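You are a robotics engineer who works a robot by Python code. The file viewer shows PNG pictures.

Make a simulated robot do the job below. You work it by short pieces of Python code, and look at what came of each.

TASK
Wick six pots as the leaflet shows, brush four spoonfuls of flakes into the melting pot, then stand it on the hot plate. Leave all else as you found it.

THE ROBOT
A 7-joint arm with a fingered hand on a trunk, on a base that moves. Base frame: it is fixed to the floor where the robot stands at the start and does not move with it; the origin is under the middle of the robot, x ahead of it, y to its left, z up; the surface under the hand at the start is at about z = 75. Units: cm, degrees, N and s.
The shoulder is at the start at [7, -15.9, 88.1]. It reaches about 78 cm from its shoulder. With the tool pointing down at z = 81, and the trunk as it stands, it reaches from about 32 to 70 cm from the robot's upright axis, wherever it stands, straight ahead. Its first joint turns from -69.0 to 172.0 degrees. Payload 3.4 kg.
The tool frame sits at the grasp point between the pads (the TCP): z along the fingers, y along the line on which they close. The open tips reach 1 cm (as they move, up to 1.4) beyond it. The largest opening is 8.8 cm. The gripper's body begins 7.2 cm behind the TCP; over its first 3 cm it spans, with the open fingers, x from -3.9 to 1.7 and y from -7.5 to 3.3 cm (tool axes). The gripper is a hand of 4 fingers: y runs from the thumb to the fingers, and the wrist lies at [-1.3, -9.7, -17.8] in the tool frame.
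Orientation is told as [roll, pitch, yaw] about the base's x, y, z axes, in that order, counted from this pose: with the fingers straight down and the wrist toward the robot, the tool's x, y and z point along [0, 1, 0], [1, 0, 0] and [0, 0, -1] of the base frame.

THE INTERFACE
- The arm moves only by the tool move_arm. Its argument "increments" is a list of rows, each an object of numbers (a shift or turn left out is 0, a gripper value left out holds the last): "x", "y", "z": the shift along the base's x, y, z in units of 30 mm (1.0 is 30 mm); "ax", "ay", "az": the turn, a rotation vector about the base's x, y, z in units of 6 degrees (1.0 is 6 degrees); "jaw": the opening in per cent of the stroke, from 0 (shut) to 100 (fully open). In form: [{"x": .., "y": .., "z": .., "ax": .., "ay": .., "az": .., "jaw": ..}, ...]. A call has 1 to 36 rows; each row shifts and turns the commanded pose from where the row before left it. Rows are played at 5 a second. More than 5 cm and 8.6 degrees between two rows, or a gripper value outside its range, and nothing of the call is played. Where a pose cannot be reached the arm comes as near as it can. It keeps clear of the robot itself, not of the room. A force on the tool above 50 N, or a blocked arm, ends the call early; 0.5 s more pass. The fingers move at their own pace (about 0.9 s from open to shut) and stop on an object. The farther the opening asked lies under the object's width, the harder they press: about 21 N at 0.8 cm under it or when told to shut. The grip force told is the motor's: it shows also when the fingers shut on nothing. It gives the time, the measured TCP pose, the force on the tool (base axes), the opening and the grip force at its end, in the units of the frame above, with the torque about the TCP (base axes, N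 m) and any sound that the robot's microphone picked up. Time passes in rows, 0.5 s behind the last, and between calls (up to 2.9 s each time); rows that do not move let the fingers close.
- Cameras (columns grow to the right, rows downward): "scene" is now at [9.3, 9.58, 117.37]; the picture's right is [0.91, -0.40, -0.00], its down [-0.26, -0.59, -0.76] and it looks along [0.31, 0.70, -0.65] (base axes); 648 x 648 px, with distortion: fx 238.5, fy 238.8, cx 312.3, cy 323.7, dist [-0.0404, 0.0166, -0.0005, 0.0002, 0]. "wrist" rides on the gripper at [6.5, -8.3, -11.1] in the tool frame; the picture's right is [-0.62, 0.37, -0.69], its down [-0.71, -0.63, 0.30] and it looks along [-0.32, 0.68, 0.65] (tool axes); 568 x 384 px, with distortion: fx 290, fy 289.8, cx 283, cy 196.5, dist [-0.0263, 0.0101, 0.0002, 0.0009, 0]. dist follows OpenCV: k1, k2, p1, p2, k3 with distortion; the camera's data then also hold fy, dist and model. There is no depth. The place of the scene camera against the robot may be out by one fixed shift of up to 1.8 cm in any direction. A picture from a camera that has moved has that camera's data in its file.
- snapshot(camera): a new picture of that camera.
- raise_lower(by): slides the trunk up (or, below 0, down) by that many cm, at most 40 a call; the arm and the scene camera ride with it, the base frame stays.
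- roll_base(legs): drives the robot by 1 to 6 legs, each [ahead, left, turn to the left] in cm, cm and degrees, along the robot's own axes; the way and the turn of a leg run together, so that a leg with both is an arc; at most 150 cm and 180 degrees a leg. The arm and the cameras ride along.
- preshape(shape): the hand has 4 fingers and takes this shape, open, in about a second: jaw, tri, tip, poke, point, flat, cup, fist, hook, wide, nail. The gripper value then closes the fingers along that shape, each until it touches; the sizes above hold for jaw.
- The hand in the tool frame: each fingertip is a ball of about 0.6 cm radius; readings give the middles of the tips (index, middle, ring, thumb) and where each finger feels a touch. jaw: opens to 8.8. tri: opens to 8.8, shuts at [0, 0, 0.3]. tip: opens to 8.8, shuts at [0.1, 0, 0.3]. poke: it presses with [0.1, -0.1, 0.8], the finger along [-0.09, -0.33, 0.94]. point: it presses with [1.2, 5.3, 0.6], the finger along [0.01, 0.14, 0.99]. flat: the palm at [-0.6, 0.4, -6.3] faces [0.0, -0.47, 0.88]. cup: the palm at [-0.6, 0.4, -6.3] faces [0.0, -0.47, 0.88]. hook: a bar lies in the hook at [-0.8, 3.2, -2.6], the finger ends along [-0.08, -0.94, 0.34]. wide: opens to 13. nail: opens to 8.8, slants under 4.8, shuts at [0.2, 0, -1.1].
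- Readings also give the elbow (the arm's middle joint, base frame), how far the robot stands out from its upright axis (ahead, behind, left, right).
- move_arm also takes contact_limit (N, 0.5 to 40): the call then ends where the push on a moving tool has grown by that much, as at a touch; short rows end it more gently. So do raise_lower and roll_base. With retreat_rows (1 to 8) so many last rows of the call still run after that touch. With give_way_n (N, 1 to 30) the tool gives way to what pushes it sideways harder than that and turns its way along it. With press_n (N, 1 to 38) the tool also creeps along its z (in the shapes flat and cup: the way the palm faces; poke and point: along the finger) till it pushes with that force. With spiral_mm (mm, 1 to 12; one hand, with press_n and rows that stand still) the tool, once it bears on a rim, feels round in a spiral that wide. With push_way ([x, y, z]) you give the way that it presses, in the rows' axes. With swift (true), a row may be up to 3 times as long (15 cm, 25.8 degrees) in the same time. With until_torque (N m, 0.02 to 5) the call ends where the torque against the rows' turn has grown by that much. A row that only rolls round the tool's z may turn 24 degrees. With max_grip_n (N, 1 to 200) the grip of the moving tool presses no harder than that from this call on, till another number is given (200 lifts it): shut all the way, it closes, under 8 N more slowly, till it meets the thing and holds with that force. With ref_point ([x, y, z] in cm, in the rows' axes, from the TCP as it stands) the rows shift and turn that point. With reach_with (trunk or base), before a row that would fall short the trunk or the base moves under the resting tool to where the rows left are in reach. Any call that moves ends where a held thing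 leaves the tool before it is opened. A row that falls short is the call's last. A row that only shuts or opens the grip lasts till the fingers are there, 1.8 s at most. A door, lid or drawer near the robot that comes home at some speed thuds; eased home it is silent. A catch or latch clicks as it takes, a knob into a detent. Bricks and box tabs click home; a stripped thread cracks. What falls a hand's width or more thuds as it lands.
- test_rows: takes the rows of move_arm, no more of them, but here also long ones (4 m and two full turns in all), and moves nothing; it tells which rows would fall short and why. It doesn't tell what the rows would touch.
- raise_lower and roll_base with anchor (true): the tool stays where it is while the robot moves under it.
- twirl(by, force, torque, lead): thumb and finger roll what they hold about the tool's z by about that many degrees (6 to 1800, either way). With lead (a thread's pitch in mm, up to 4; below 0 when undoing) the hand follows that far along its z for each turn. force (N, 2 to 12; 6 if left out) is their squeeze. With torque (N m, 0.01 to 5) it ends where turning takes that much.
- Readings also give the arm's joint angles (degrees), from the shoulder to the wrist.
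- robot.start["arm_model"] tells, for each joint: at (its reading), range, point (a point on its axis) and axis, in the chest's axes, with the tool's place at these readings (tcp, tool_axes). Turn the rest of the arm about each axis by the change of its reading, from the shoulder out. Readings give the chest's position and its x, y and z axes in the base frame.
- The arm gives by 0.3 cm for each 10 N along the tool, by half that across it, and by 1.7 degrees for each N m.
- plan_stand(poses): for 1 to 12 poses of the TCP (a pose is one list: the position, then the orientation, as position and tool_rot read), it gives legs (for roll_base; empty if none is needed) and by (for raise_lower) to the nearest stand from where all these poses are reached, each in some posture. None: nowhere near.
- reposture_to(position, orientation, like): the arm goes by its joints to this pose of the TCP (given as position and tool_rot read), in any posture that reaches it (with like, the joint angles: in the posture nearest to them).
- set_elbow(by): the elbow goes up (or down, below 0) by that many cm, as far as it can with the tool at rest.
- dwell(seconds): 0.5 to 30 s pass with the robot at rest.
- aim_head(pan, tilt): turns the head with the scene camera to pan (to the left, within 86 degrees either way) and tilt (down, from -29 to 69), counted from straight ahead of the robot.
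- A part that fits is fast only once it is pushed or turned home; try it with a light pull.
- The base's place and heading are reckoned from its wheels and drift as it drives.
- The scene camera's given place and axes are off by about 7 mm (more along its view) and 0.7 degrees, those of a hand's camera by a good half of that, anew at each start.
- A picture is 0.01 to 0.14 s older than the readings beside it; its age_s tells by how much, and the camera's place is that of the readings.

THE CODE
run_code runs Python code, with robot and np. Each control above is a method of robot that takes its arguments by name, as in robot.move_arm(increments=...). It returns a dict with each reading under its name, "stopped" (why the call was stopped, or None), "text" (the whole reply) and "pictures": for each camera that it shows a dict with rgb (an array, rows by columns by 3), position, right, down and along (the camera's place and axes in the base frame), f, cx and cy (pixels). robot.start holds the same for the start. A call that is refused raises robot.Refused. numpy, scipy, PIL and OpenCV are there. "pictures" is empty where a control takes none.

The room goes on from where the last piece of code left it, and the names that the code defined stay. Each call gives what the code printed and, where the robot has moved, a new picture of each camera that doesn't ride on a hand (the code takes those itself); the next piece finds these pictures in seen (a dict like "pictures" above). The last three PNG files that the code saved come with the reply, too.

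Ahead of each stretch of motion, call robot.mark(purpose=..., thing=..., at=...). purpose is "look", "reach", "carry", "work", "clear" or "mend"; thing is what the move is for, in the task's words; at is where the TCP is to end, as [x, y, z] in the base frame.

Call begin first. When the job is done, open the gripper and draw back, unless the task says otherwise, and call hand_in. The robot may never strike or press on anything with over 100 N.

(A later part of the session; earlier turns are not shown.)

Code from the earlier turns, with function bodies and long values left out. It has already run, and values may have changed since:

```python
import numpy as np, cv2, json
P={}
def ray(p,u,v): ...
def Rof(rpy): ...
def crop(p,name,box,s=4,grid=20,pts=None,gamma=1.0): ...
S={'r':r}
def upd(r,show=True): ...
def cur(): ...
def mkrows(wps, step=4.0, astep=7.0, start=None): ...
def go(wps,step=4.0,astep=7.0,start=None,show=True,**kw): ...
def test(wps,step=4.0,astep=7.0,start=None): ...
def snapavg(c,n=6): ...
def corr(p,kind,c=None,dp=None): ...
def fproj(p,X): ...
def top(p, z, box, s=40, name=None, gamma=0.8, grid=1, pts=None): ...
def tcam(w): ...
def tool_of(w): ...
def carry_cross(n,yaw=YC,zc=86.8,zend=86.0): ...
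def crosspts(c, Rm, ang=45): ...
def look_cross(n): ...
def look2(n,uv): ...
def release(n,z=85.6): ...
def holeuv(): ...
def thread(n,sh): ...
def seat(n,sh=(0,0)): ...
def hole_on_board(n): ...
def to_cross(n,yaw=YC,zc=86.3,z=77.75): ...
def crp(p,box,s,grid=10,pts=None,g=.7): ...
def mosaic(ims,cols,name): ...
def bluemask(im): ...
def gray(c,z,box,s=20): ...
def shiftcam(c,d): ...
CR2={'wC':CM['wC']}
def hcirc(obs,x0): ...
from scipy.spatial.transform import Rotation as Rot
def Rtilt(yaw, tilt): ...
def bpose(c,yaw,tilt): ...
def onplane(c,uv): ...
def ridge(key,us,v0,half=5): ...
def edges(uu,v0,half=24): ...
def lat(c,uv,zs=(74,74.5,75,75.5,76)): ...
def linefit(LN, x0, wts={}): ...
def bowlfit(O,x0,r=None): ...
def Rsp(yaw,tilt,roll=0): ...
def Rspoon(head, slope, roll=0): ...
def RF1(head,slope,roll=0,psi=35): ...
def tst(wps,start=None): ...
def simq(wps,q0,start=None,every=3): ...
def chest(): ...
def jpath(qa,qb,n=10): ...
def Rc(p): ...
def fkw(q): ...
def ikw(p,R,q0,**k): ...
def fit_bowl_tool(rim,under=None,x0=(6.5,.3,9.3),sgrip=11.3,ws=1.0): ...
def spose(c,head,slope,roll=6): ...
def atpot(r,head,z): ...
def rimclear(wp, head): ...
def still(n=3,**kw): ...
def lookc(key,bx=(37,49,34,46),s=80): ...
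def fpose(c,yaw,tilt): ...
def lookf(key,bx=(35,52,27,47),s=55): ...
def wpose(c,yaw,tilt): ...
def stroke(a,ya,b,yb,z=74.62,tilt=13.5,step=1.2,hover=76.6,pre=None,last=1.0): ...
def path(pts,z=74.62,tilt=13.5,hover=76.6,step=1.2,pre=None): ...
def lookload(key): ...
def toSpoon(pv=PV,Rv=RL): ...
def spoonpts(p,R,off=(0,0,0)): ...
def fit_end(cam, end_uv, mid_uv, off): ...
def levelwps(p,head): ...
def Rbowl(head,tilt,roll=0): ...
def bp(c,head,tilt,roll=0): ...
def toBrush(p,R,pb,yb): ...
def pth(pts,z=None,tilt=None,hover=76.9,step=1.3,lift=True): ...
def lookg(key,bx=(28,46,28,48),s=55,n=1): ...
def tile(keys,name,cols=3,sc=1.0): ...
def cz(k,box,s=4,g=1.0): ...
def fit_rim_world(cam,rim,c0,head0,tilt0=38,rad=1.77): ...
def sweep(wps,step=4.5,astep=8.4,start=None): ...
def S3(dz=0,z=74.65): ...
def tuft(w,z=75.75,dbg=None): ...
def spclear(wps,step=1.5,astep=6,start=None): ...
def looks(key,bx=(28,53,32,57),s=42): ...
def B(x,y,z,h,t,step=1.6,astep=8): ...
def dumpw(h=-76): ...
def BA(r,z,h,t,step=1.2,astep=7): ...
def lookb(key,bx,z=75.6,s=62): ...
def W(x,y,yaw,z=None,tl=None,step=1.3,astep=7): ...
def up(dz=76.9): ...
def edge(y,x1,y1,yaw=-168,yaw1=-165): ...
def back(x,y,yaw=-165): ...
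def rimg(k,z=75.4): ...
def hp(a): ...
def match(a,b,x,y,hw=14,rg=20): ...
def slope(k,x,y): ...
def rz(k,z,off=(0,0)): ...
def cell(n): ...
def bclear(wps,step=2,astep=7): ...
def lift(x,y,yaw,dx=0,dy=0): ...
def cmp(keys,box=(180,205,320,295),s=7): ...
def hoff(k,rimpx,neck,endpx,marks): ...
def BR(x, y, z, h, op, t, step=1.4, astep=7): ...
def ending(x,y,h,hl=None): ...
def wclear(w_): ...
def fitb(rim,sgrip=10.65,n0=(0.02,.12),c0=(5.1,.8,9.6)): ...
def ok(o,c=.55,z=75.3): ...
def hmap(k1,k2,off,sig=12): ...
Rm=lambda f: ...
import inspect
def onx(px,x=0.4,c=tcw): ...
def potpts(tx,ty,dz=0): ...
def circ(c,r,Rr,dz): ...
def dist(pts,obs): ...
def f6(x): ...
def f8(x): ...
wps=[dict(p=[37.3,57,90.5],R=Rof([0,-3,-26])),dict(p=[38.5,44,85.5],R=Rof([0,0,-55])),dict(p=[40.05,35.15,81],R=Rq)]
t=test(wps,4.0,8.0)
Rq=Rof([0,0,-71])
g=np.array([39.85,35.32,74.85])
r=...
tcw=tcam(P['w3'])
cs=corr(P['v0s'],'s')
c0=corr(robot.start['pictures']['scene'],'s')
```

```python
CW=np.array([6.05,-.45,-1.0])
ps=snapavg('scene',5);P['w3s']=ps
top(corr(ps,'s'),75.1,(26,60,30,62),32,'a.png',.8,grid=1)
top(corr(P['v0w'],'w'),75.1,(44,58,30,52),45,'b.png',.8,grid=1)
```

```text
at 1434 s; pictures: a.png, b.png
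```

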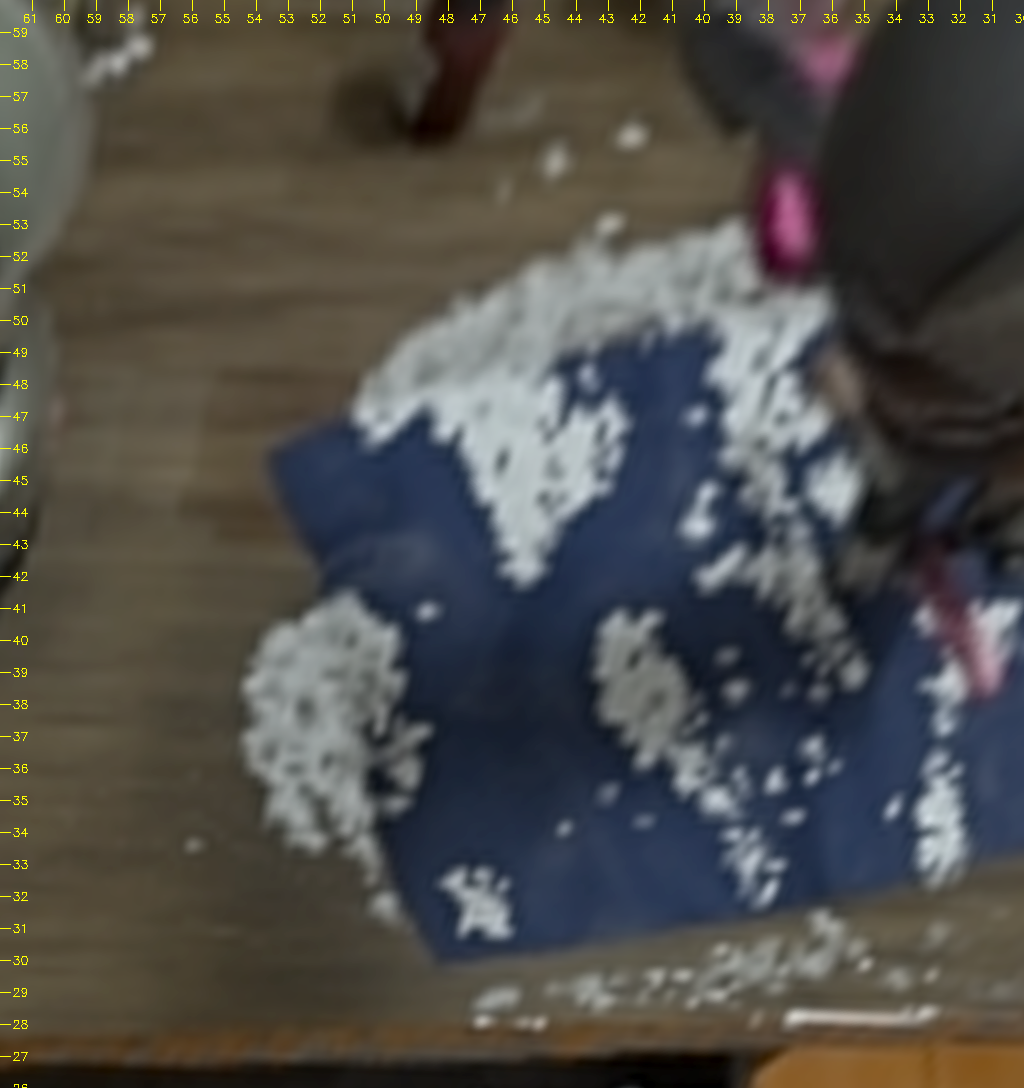

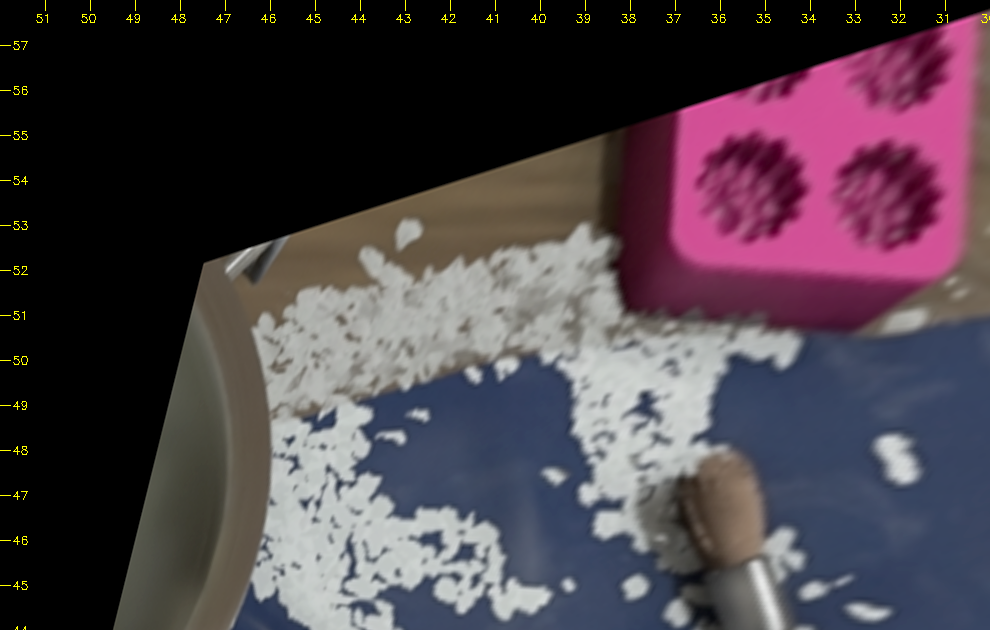

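```python
def tri2(a,b):
    A=np.zeros((3,3));bb=np.zeros(3)
    for o,d in (a,b):
        M=np.eye(3)-np.outer(d,d);A+=M;bb+=M@o
    return np.linalg.solve(A,bb)
for nm,u,v in [('red',(376,320.5),(408.5,293)),('brown',(370,303),(422.5,277.5)),('jar',(404,306),(451,300)),('black',(337,285),(396,228))]:
    print(nm,tri2(ray(cs,*u),ray(c0,*v)).round(1))
```

```text
red [56.9 48.5 79.8]
brown [62.4 50.  82.7]
jar [61.  38.6 82.4]
black [59.5 62.1 93. ]
at 1434 s; pictures: none, as the robot has not moved
```

```python
CYL=[('red',56.9,48.5,1.2,80.1),('brown',62.4,50,1.4,83),('jar',61,38.6,3.3,82.7),('black',59.5,62.1,3.3,93.5),('pot',45.2,67.1,5.4,87.4),('hook',49.8,63.6,1.8,87.4),('hp',45,67.3,6.6,81),('knob',39,62.3,1.6,78),('hdl',38,73,4.5,87.6),('wick',32.3,24.3,.5,84.6),('wick2',38.7,25.6,.5,79),('cup',47,19,4.5,88),('mug',36,11.6,5,85)]
HN=np.array([[.3,.8,-1.0,.7],[.2,-1.05,-1.1,.7],[.4,2.3,-1.9,.7],[0,-2.6,-1.3,.75],[.5,3.8,-3.6,.8],[-.7,-.3,-4.5,.7],[-2.1,-.4,-5,.7],[-2.6,2.8,-4.4,.9],[0,-3.6,-4,1.1],[-3,2.5,-7.2,1.2],[1,2.5,-7.2,1.2],[-3,-6.5,-7.2,1.2],[1,-6.5,-7.2,1.2],[6.5,-8.3,-11.1,1.9],[2.5,-9,-14,1],[-1.3,-9.7,-17.8,5.0]])
def cclear(wps,step=2,astep=7,start=None,brush=True):
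    rows=mkrows(wps,step,astep,start);p,R=cur() if start is None else start;best={}
    BR=np.c_[np.linspace([-4.3,-.1,-1],[4.8,-.4,-1],10),np.full(10,.45)]
    for row in rows:
        p=p+3*np.array([row['x'],row['y'],row['z']]);R=Rot.from_rotvec(6*np.array([row['ax'],row['ay'],row['az']]),degrees=True).as_matrix()@R
        Q=np.vstack([HN,BR]) if brush else HN
        X=p+Q[:,:3]@R.T
        for nm,x,y,r,z in CYL:
            dr=np.hypot(X[:,0]-x,X[:,1]-y)-r;dz=X[:,2]-z
            d=np.where((dr>0)&(dz>0),np.hypot(dr,dz),np.maximum(dr,dz))-Q[:,3]
            best[nm]=min(best.get(nm,99),d.min())
        q=np.abs(X-[54.05,34.85,75.5])-[3.45,3.35,1.3];d=np.linalg.norm(np.maximum(q,0),axis=1)+np.minimum(q.max(1),0)-Q[:,3]
        best['mould']=min(best.get('mould',99),d.min())
        best['table']=min(best.get('table',99),(X[:len(HN),2]-75.05-HN[:,3]).min())
    print(len(rows),{k:round(float(v),1) for k,v in best.items() if v<3});return min(best.values())
def stroke(pts,zt=74.8,pre=(0,0),post=(0,0),hop=77.3,hstep=3.0):
    x,y,yaw=pts[0][:3]
    w=[W(x+pre[0],y+pre[1],yaw,hop-.3,9,hstep,8),W(x+pre[0]*.4,y+pre[1]*.4,yaw,76.2,11,1.5),W(x,y,yaw,zt,step=.75)]
    for q in pts[1:]: w.append(W(q[0],q[1],q[2],q[3] if len(q)>3 else zt,step=1.4))
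    x,y,yaw=pts[-1][:3]
    w.append(W(x+post[0],y+post[1],yaw,76.6,10,1.0))
    return w
A=[W(49.5,39.2,-82,78.3,7,2.5)]+stroke([(52.1,39.0,-87),(52.1,40.6,-80),(51.5,42.3,-55),(49.3,44.0,-42),(46,45.0,-28,74.88)],pre=(0,.2),post=(.3,-.2))
c=cclear(A);t=test(A)
```

```text
19 {'red': 2.8, 'mould': 0.2, 'table': 0.4}
19 every row is in reach
fingertips at the last pose, as now bent (base frame): [[44.7, 39.2, 77.6], [43.6, 39.4, 81.6], [42.9, 38.3, 82.4], [43.1, 39.9, 77.8]]
at 1437 s; pictures: scene
```

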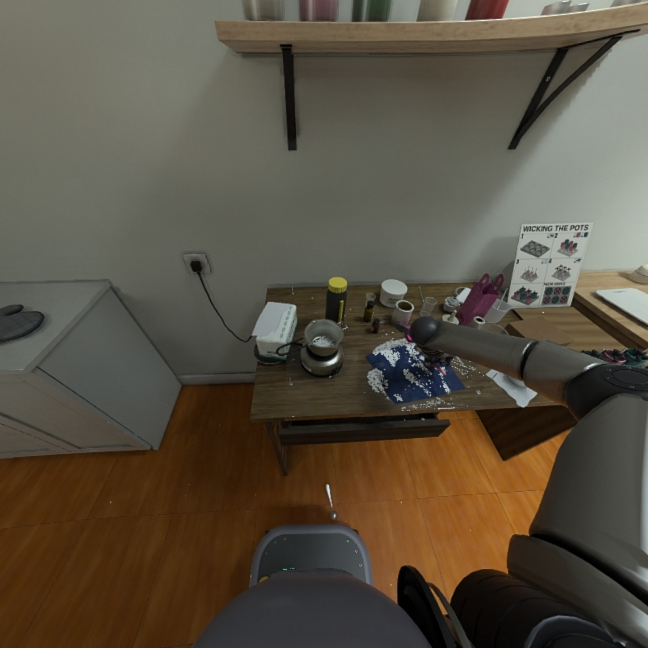

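```python
robot.mark(purpose='work',thing='brush stray flakes back onto the mat',at=list(map(float,A[-1]['p'])))
go(A[:4])
def lookc(key,bx=(42,58,33,55),s=50):
    w=snapavg('wrist',2);P[key]=w;CR2[key]=corr(w,'w');pt,Rt=tool_of(w);c=pt+Rt@CW;print('CW',c.round(2),S['r'].get('touch'),S['r']['gripper_width'])
    crop(w,'a.png',(0,0,420,384),2.6,20,fproj(tcam(w),np.array([CW,[7.12,-.49,-1],[2.67,-.27,-1]])),.8)
    top(CR2[key],75.15,bx,s,'b.png',.8,grid=1,pts=[c[:2]])
lookc('w4')
```

```text
stopped: None | t=1438.5 position=[46.02, 38.2, 75.11] tool_rot=[-13.2, -0.1, -86.7] wrist_force=[-0.2, -0.1, -0.3] torque=[0.02, 0.0, 0.01] gripper_width=0.44 finger_force=6.0
    touch: [[0.25, 0.26, -0.9], -, -, [0.21, -0.49, -0.97]]
    joint angles: [84.3, 21.6, 58.1, 33.0, 80.3, 84.4, -81.9]
    elbow: [20.56, 47.69, 102.75]
    joints allow a turn about the tool's z of: [0.0, -90.0]
CW [52.25 39.02 74.72] [[0.25, 0.26, -0.9], None, None, [0.21, -0.49, -0.97]] 0.44
at 1439 s; pictures: scene, a.png, b.png
```

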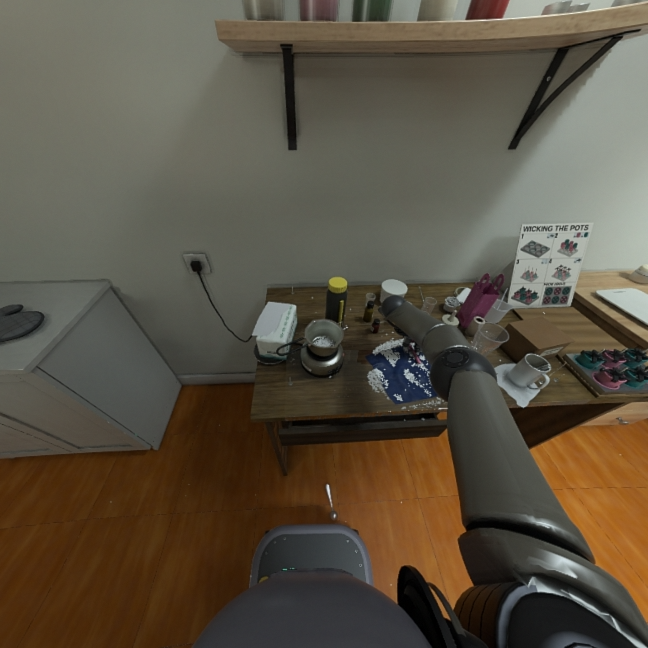

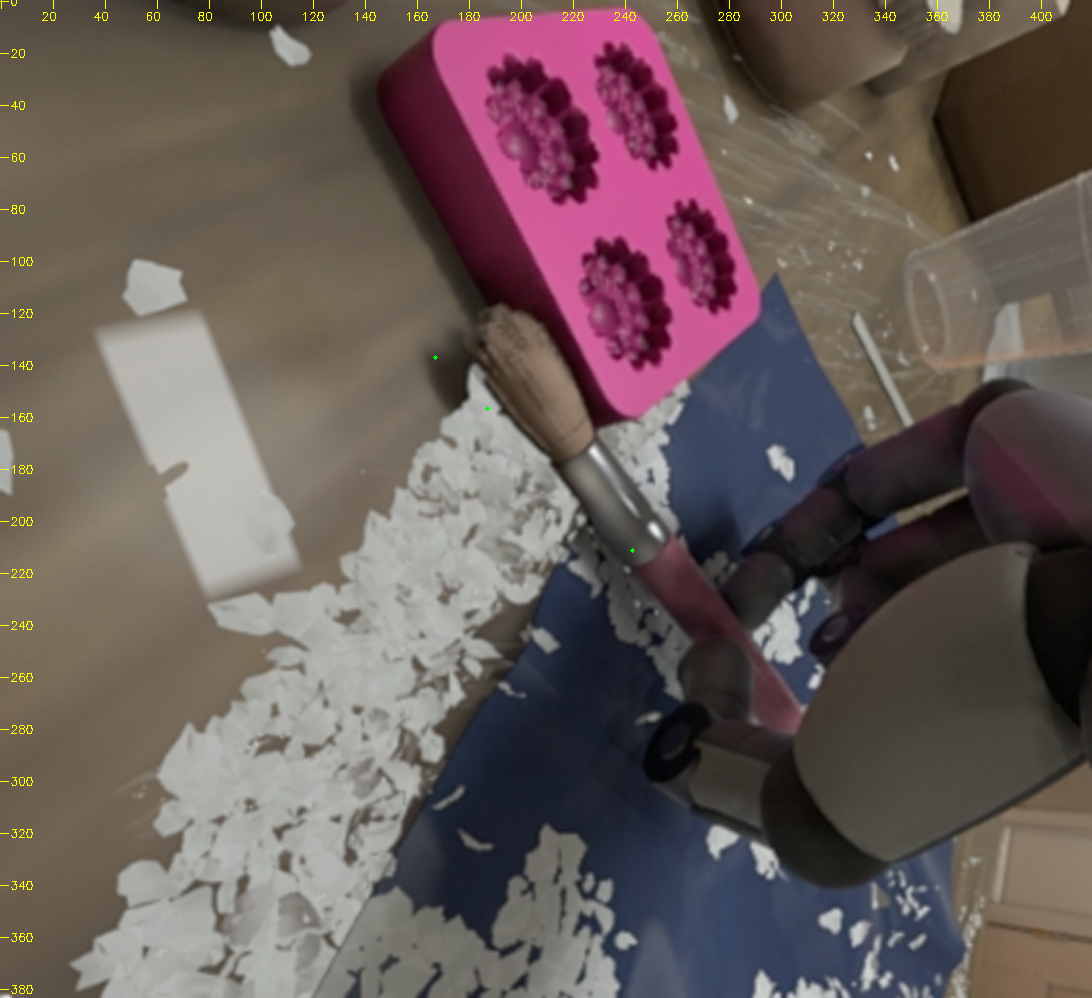

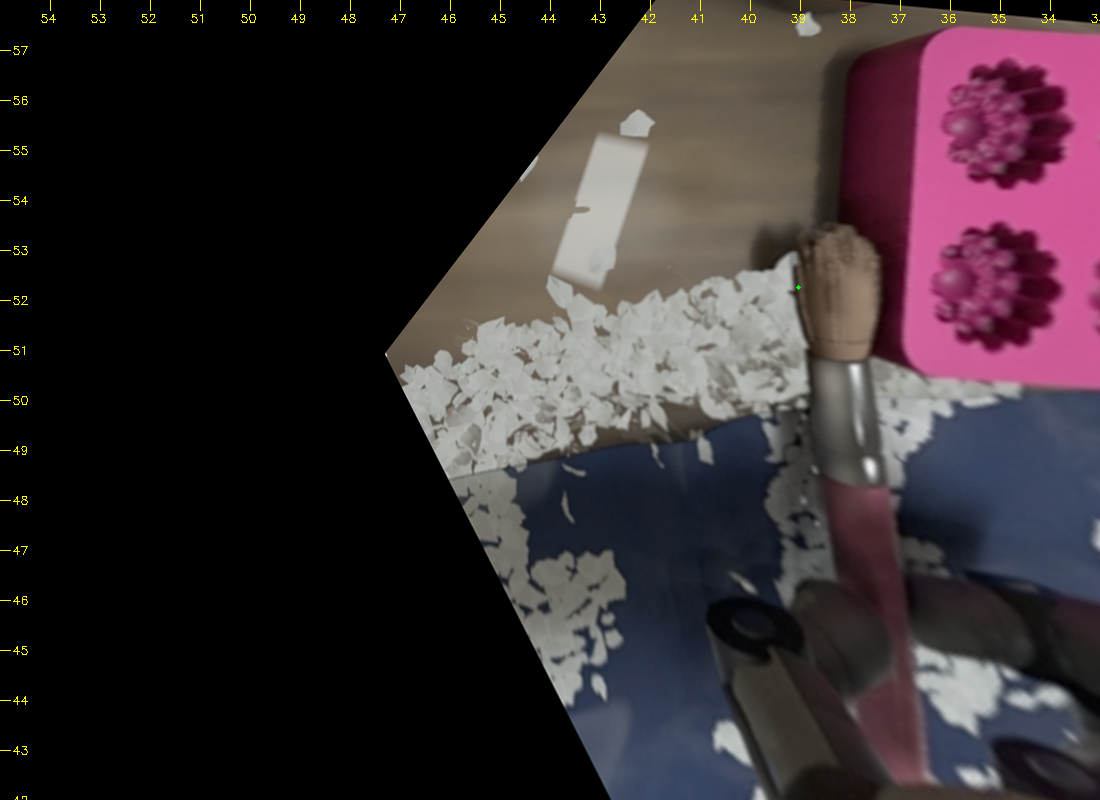

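```python
go(A[4:]);lookc('w5',(40,58,33,55),48)
```

```text
stopped: None | t=1444.7 position=[43.79, 39.37, 76.72] tool_rot=[-10.1, 0.0, -27.9] wrist_force=[0.4, 0.8, -0.3] torque=[0.0, 0.02, -0.02] gripper_width=0.41 finger_force=5.2
    touch: [[0.25, 0.41, -0.92], -, -, [0.21, -0.57, -1.01]]
    joint angles: [101.2, 51.9, 50.0, 88.4, 53.4, 55.3, -99.3]
    elbow: [12.76, 34.97, 108.87]
    joints allow a turn about the tool's z of: [90.0, -40.0]
CW [46.4  44.88 76.69] [[0.25, 0.41, -0.92], None, None, [0.21, -0.57, -1.01]] 0.41
at 1445 s; pictures: scene, a.png, b.png
```

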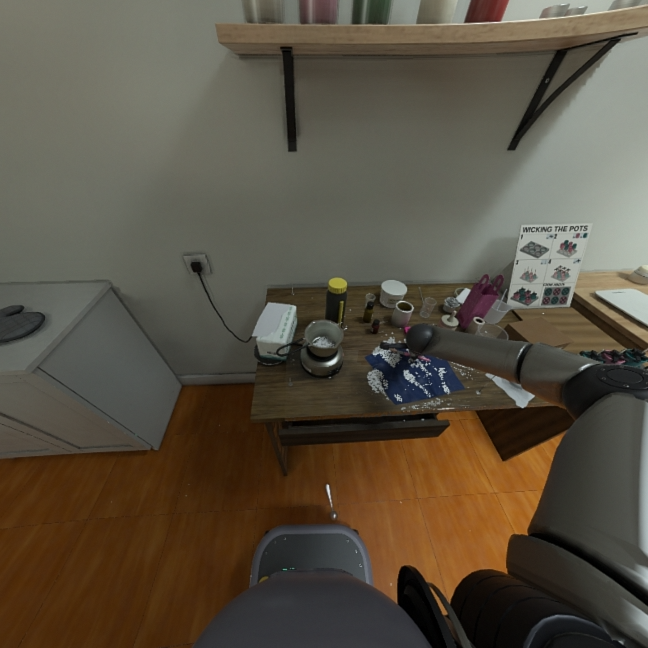

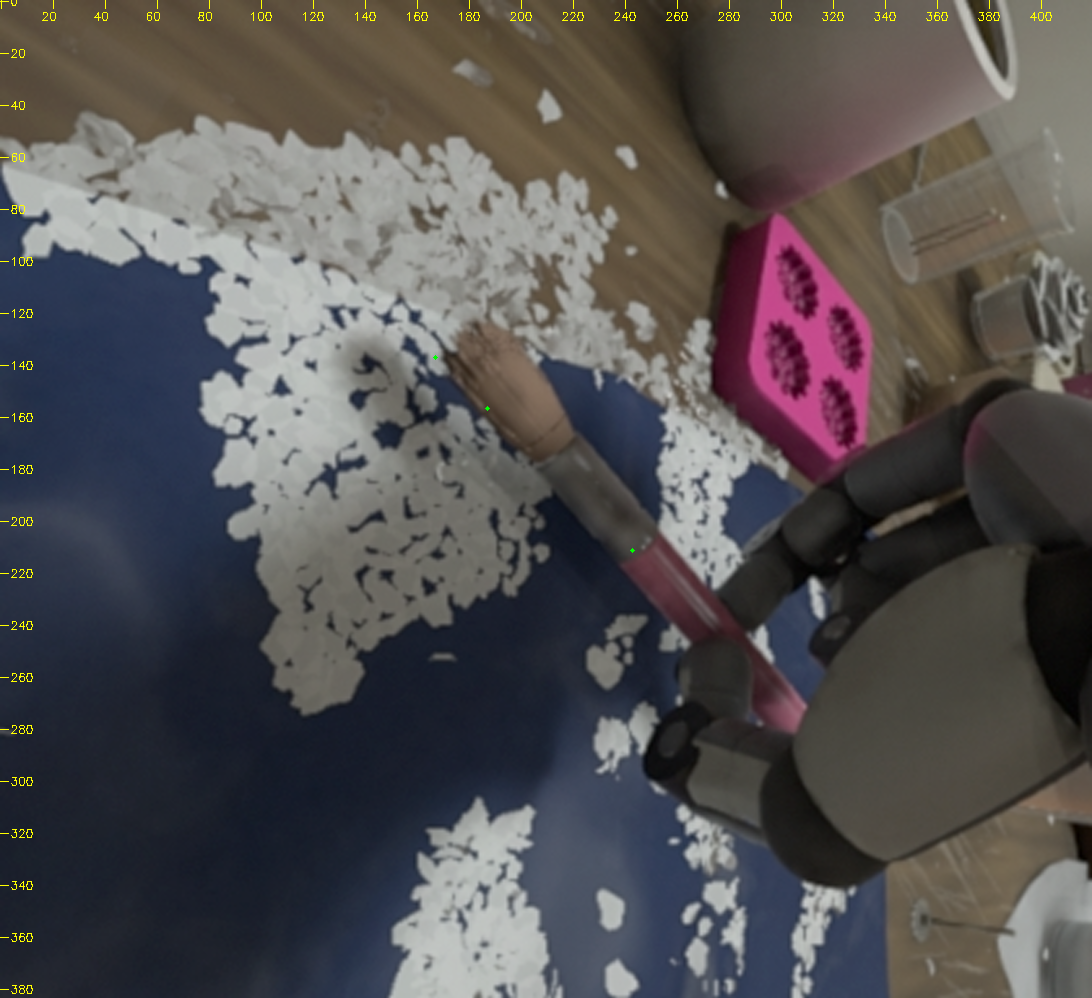

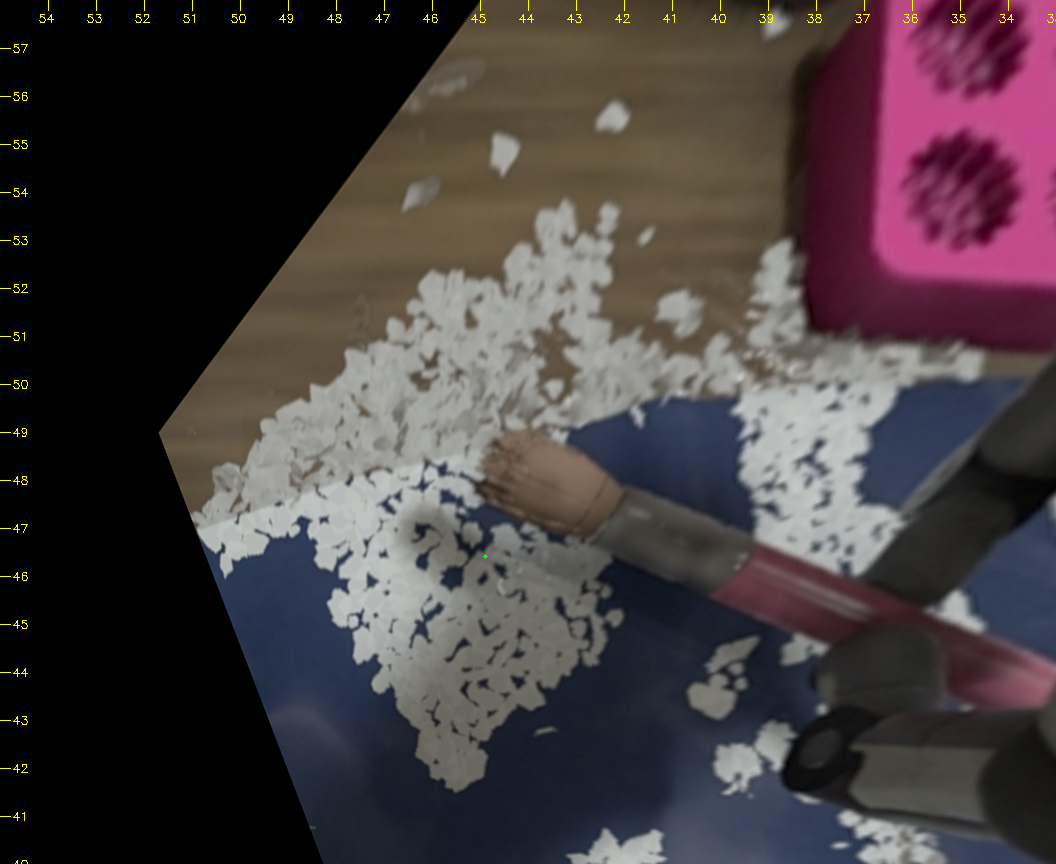

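```python
B1=stroke([(54.0,41.6,-62),(52.6,43.6,-48),(50,45.2,-28),(47.5,45.6,-15),(45,45.3,-10,74.88)],zt=74.75,post=(.4,0))
B2=stroke([(53.3,46.3,-14),(49,46.7,-8),(44.3,46.4,-5,74.88)],zt=74.75,post=(.4,0))
c=cclear(B1+B2);t=test(B1)
if 'every row' in t['text'] and c>0:
    go(B1,show=False);P['w6']=snapavg('wrist',1);top(corr(P['w6'],'w'),75.15,(40,58,33,55),48,'c.png',.8,grid=1)
    t=test(B2)
    if 'every row' in t['text']:
        go(B2);lookc('w7',(40,58,33,55),48)
```

```text
34 {'jar': 1.0, 'mould': -0.6, 'table': 0.3}
19 every row is in reach
fingertips at the last pose, as now bent (base frame): [[45.6, 39.3, 77.6], [44.5, 39.2, 81.6], [44.2, 37.9, 82.5], [43.9, 39.5, 77.8]]
at 1448 s; pictures: scene
```

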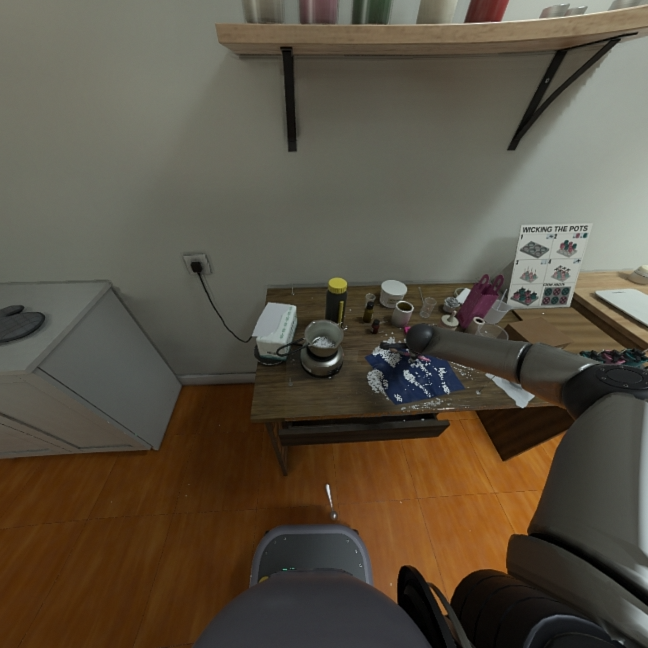

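```python
B1=stroke([(53.7,41.5,-76),(52.9,43.2,-58),(50,45.2,-30),(47.5,45.6,-15),(45,45.3,-10,74.88)],zt=74.75,post=(.4,0))
B2=stroke([(53.1,46.4,-18),(49,46.7,-8),(44.3,46.4,-5,74.88)],zt=74.75,post=(.4,0))
c=cclear(B1+B2);t=test(B1)
if 'every row' in t['text'] and c>0:
    go(B1,show=False);P['w6']=snapavg('wrist',1);top(corr(P['w6'],'w'),75.15,(40,58,33,55),48,'c.png',.8,grid=1)
    t=test(B2)
    if 'every row' in t['text']:
        go(B2);lookc('w7',(40,58,33,55),48)
```

```text
40 {'red': 2.7, 'jar': 1.6, 'mould': -0.3, 'table': 0.3}
25 every row is in reach
fingertips at the last pose, as now bent (base frame): [[45.6, 39.3, 77.6], [44.6, 39.2, 81.6], [44.2, 37.9, 82.4], [43.9, 39.6, 77.8]]
at 1452 s; pictures: scene
```

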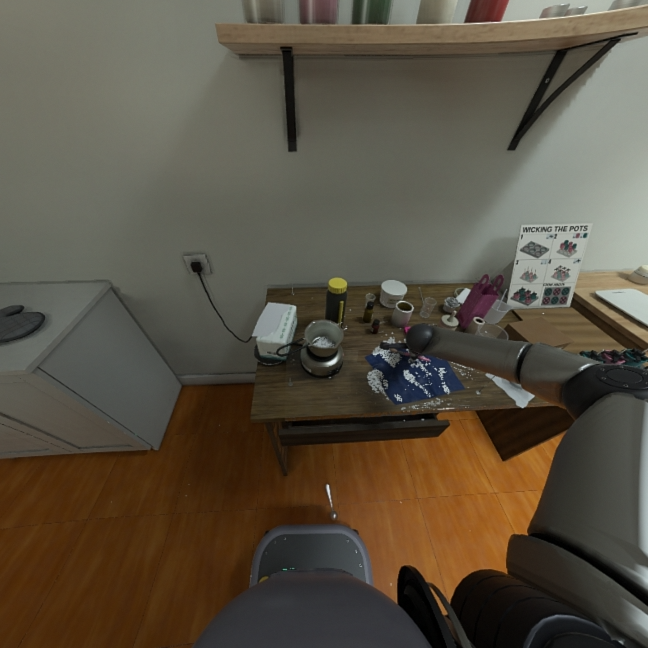

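```python
def stroke(pts,zt=74.8,pre=(0,0),post=(0,0),hop=77.3,hstep=3.0,tl=13.5):
    def q4(q): return (q[0],q[1],q[2],(q[3] if len(q)>3 and q[3] else zt),(q[4] if len(q)>4 else tl))
    x,y,yaw,z,t=q4(pts[0])
    w=[W(x+pre[0],y+pre[1],yaw,hop-.3,t-4,hstep,8),W(x+pre[0]*.4,y+pre[1]*.4,yaw,76.2,t-2,1.5),W(x,y,yaw,z,t,step=.75)]
    for q in pts[1:]:
        x,y,yaw,z,t=q4(q);w.append(W(x,y,yaw,z,t,step=1.4))
    w.append(W(x+post[0],y+post[1],yaw,76.6,t-3.5,1.0))
    return w
B1=stroke([(53.7,41.7,-72,0,20),(52.8,43.4,-56,0,20),(50,45.2,-30,0,17),(47.5,45.6,-15),(45,45.3,-10,74.88)],zt=74.72,post=(.4,0))
B2=stroke([(53.1,46.5,-16,0,16),(49,46.7,-8),(44.3,46.4,-5,74.88)],zt=74.75,post=(.4,0))
c=cclear(B1);c2=cclear(B1+B2);t=test(B1)
if 'every row' in t['text'] and min(c,c2)>0:
    go(B1,show=False);P['w6']=snapavg('wrist',1);top(corr(P['w6'],'w'),75.15,(40,58,33,55),48,'c.png',.8,grid=1)
    t=test(B2)
    if 'every row' in t['text']:
        go(B2);lookc('w7',(40,58,33,55),48)
```

```text
23 {'red': 2.3, 'mould': 0.1, 'table': 0.3}
38 {'red': 2.3, 'jar': 1.4, 'mould': 0.1, 'table': 0.3}
23 every row is in reach
fingertips at the last pose, as now bent (base frame): [[45.6, 39.3, 77.6], [44.5, 39.1, 81.6], [44.2, 37.9, 82.5], [43.9, 39.5, 77.8]]
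15 every row is in reach
fingertips at the last pose, as now bent (base frame): [[45.3, 40.5, 77.4], [44.4, 40.2, 81.5], [44.1, 39.0, 82.2], [43.6, 40.5, 77.6]]
stopped: None | t=1465.3 position=[44.63, 40.17, 76.52] tool_rot=[-10.0, -0.1, -5.0] wrist_force=[1.6, 0.8, 0.1] torque=[0.01, 0.01, 0.0] gripper_width=0.44 finger_force=6.2
    touch: [[0.16, 0.29, -0.9], -, -, [0.23, -0.52, -0.85]]
    joint angles: [105.2, 54.5, 44.4, 89.2, 55.2, 37.7, -119.2]
    elbow: [11.78, 34.16, 109.39]
    joints allow a turn about the tool's z of: [120.0, -10.0]
CW [44.79 46.3  76.44] [[0.16, 0.29, -0.9], None, None, [0.23, -0.52, -0.85]] 0.44
at 1466 s; pictures: scene, c.png, a.png, b.png
```

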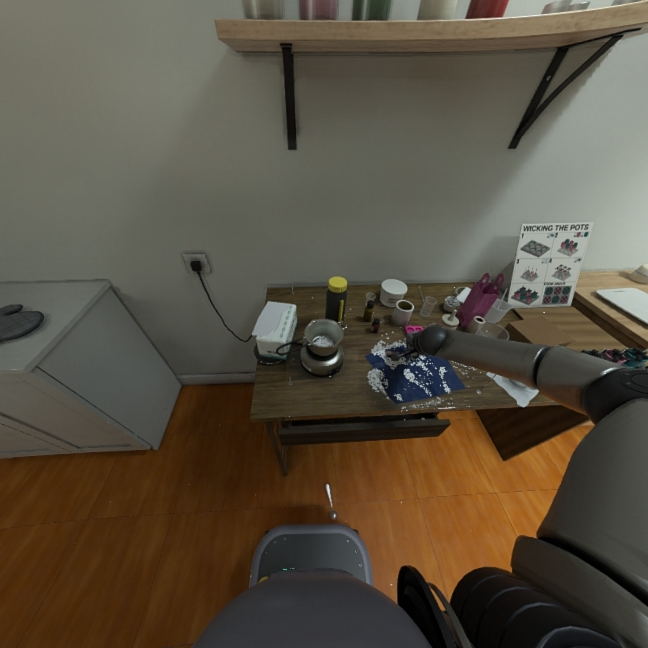

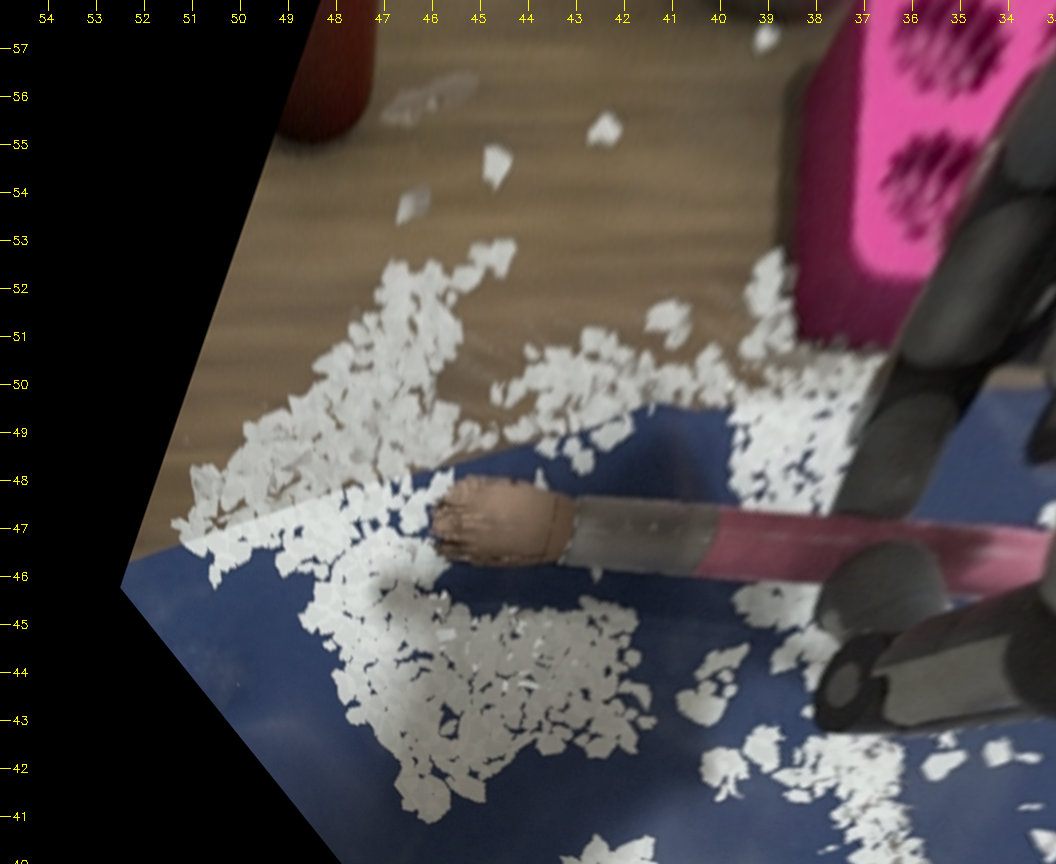

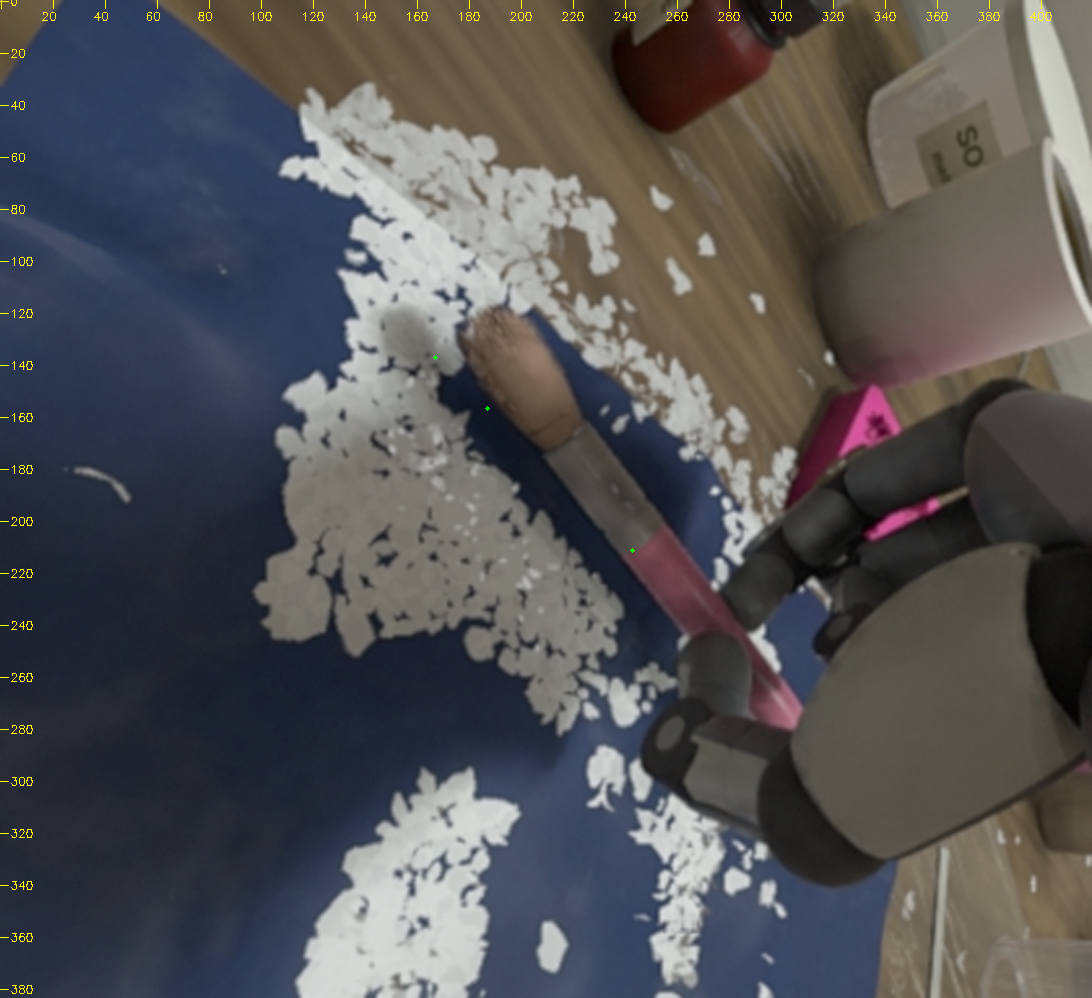

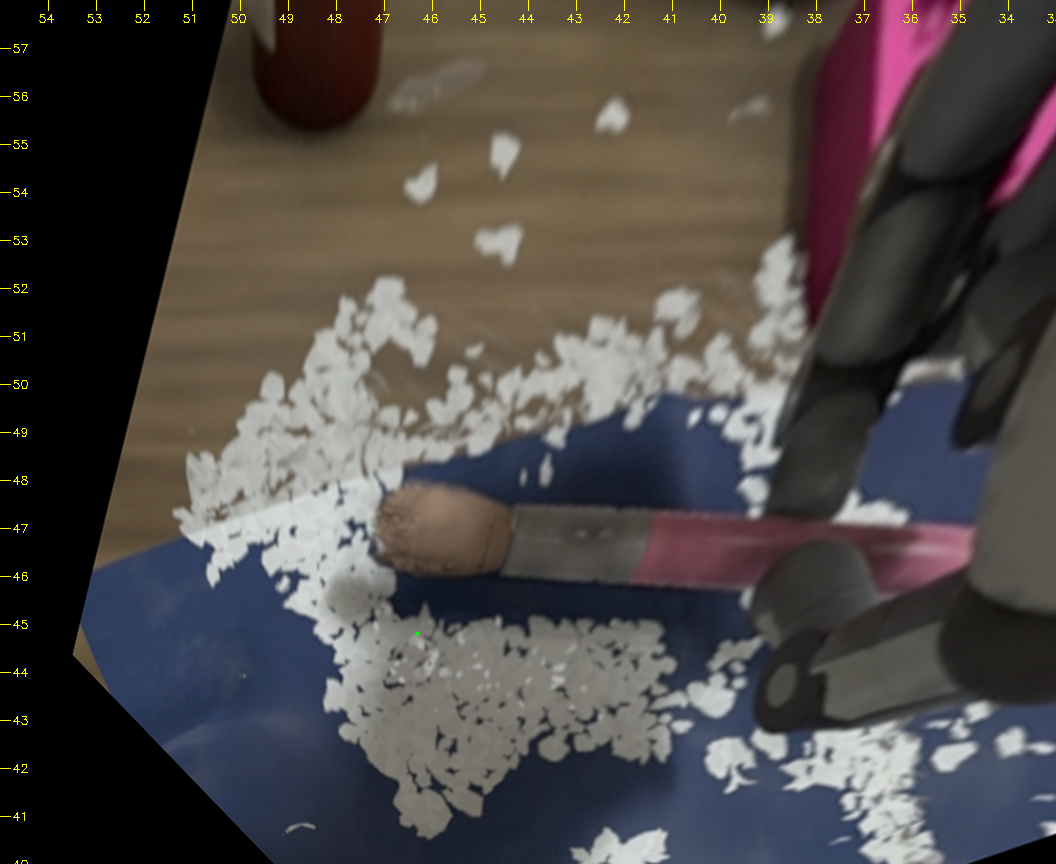

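```python
Sa=stroke([(49.7,51.2,-2),(46.8,51.5,0),(44.6,51.0,2,74.9)],zt=74.68,post=(.4,0))
Sb=stroke([(51.3,49.5,-2),(47.6,49.8,0),(44.3,49.2,2,74.9)],zt=74.68,post=(.4,0))
Sc=stroke([(53.1,47.8,-6),(48.4,48.1,0),(44.3,47.5,2,74.9)],zt=74.68,post=(.4,0))
c=cclear(Sa+Sb+Sc);t=test(Sa+Sb)
if 'every row' in t['text'] and c>0:
    go(Sa+Sb,show=False);P['w8']=snapavg('wrist',1);top(corr(P['w8'],'w'),75.15,(40,58,33,55),48,'c.png',.8,grid=1)
    t=test(Sc)
    if 'every row' in t['text']:
        go(Sc);lookc('w9',(40,58,33,55),48)
```

```text
40 {'red': 1.8, 'jar': 1.4, 'mould': -0.2, 'table': 0.3}
26 every row is in reach
fingertips at the last pose, as now bent (base frame): [[46.0, 43.5, 77.6], [45.2, 43.1, 81.6], [45.0, 41.8, 82.3], [44.3, 43.4, 77.7]]
at 1469 s; pictures: scene
```

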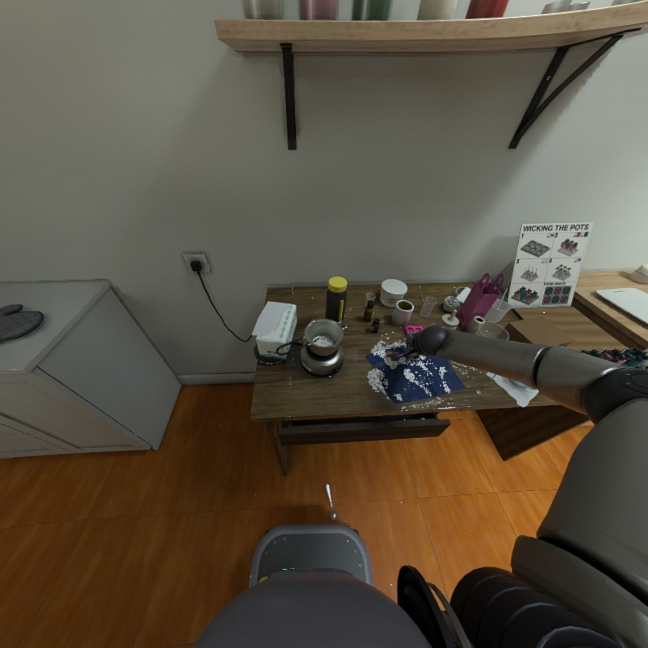

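```python
src=inspect.getsource(cclear).replace("BR=np.c_[np.linspace([-4.3,-.1,-1],[4.8,-.4,-1],10),np.full(10,.45)]","BR=np.c_[np.linspace([-4.3,0,-.3],[4.8,-.4,-1.5],10),np.linspace(.3,.45,10)]")
exec(src)
Sc=stroke([(52.9,47.4,-22,0,15),(50.6,47.9,-12),(48.2,48.1,0),(44.3,47.5,2,74.9)],zt=74.68,post=(.4,0))
c=cclear(Sa+Sb+Sc);t=test(Sa+Sb)
if 'every row' in t['text'] and c>0:
    go(Sa+Sb,show=False);P['w8']=snapavg('wrist',1);top(corr(P['w8'],'w'),75.15,(40,58,33,55),48,'c.png',.8,grid=1)
    t=test(Sc)
    if 'every row' in t['text']:
        go(Sc);lookc('w9',(40,58,33,55),48)
```

```text
42 {'red': 1.8, 'jar': 2.5, 'mould': 0.6, 'table': 0.3}
26 every row is in reach
fingertips at the last pose, as now bent (base frame): [[46.0, 43.5, 77.6], [45.2, 43.1, 81.6], [45.0, 41.8, 82.3], [44.3, 43.4, 77.7]]
16 every row is in reach
fingertips at the last pose, as now bent (base frame): [[46.0, 42.0, 77.7], [45.1, 41.7, 81.7], [44.9, 40.4, 82.5], [44.3, 42.0, 77.8]]
stopped: None | t=1483.4 position=[45.36, 41.52, 76.6] tool_rot=[-10.0, -0.2, 1.9] wrist_force=[0.5, 0.6, 0.2] torque=[0.0, 0.0, 0.01] gripper_width=0.4 finger_force=5.5
    touch: [[0.15, 0.22, -0.92], -, -, [0.22, -0.57, -0.8]]
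    joint angles: [108.7, 51.3, 38.5, 88.4, 58.6, 30.8, -123.4]
    elbow: [12.35, 34.99, 110.94]
    joints allow a turn about the tool's z of: [120.0, -10.0]
CW [44.56 47.61 76.6 ] [[0.15, 0.22, -0.92], None, None, [0.22, -0.57, -0.8]] 0.4
at 1484 s; pictures: scene, c.png, a.png, b.png
```

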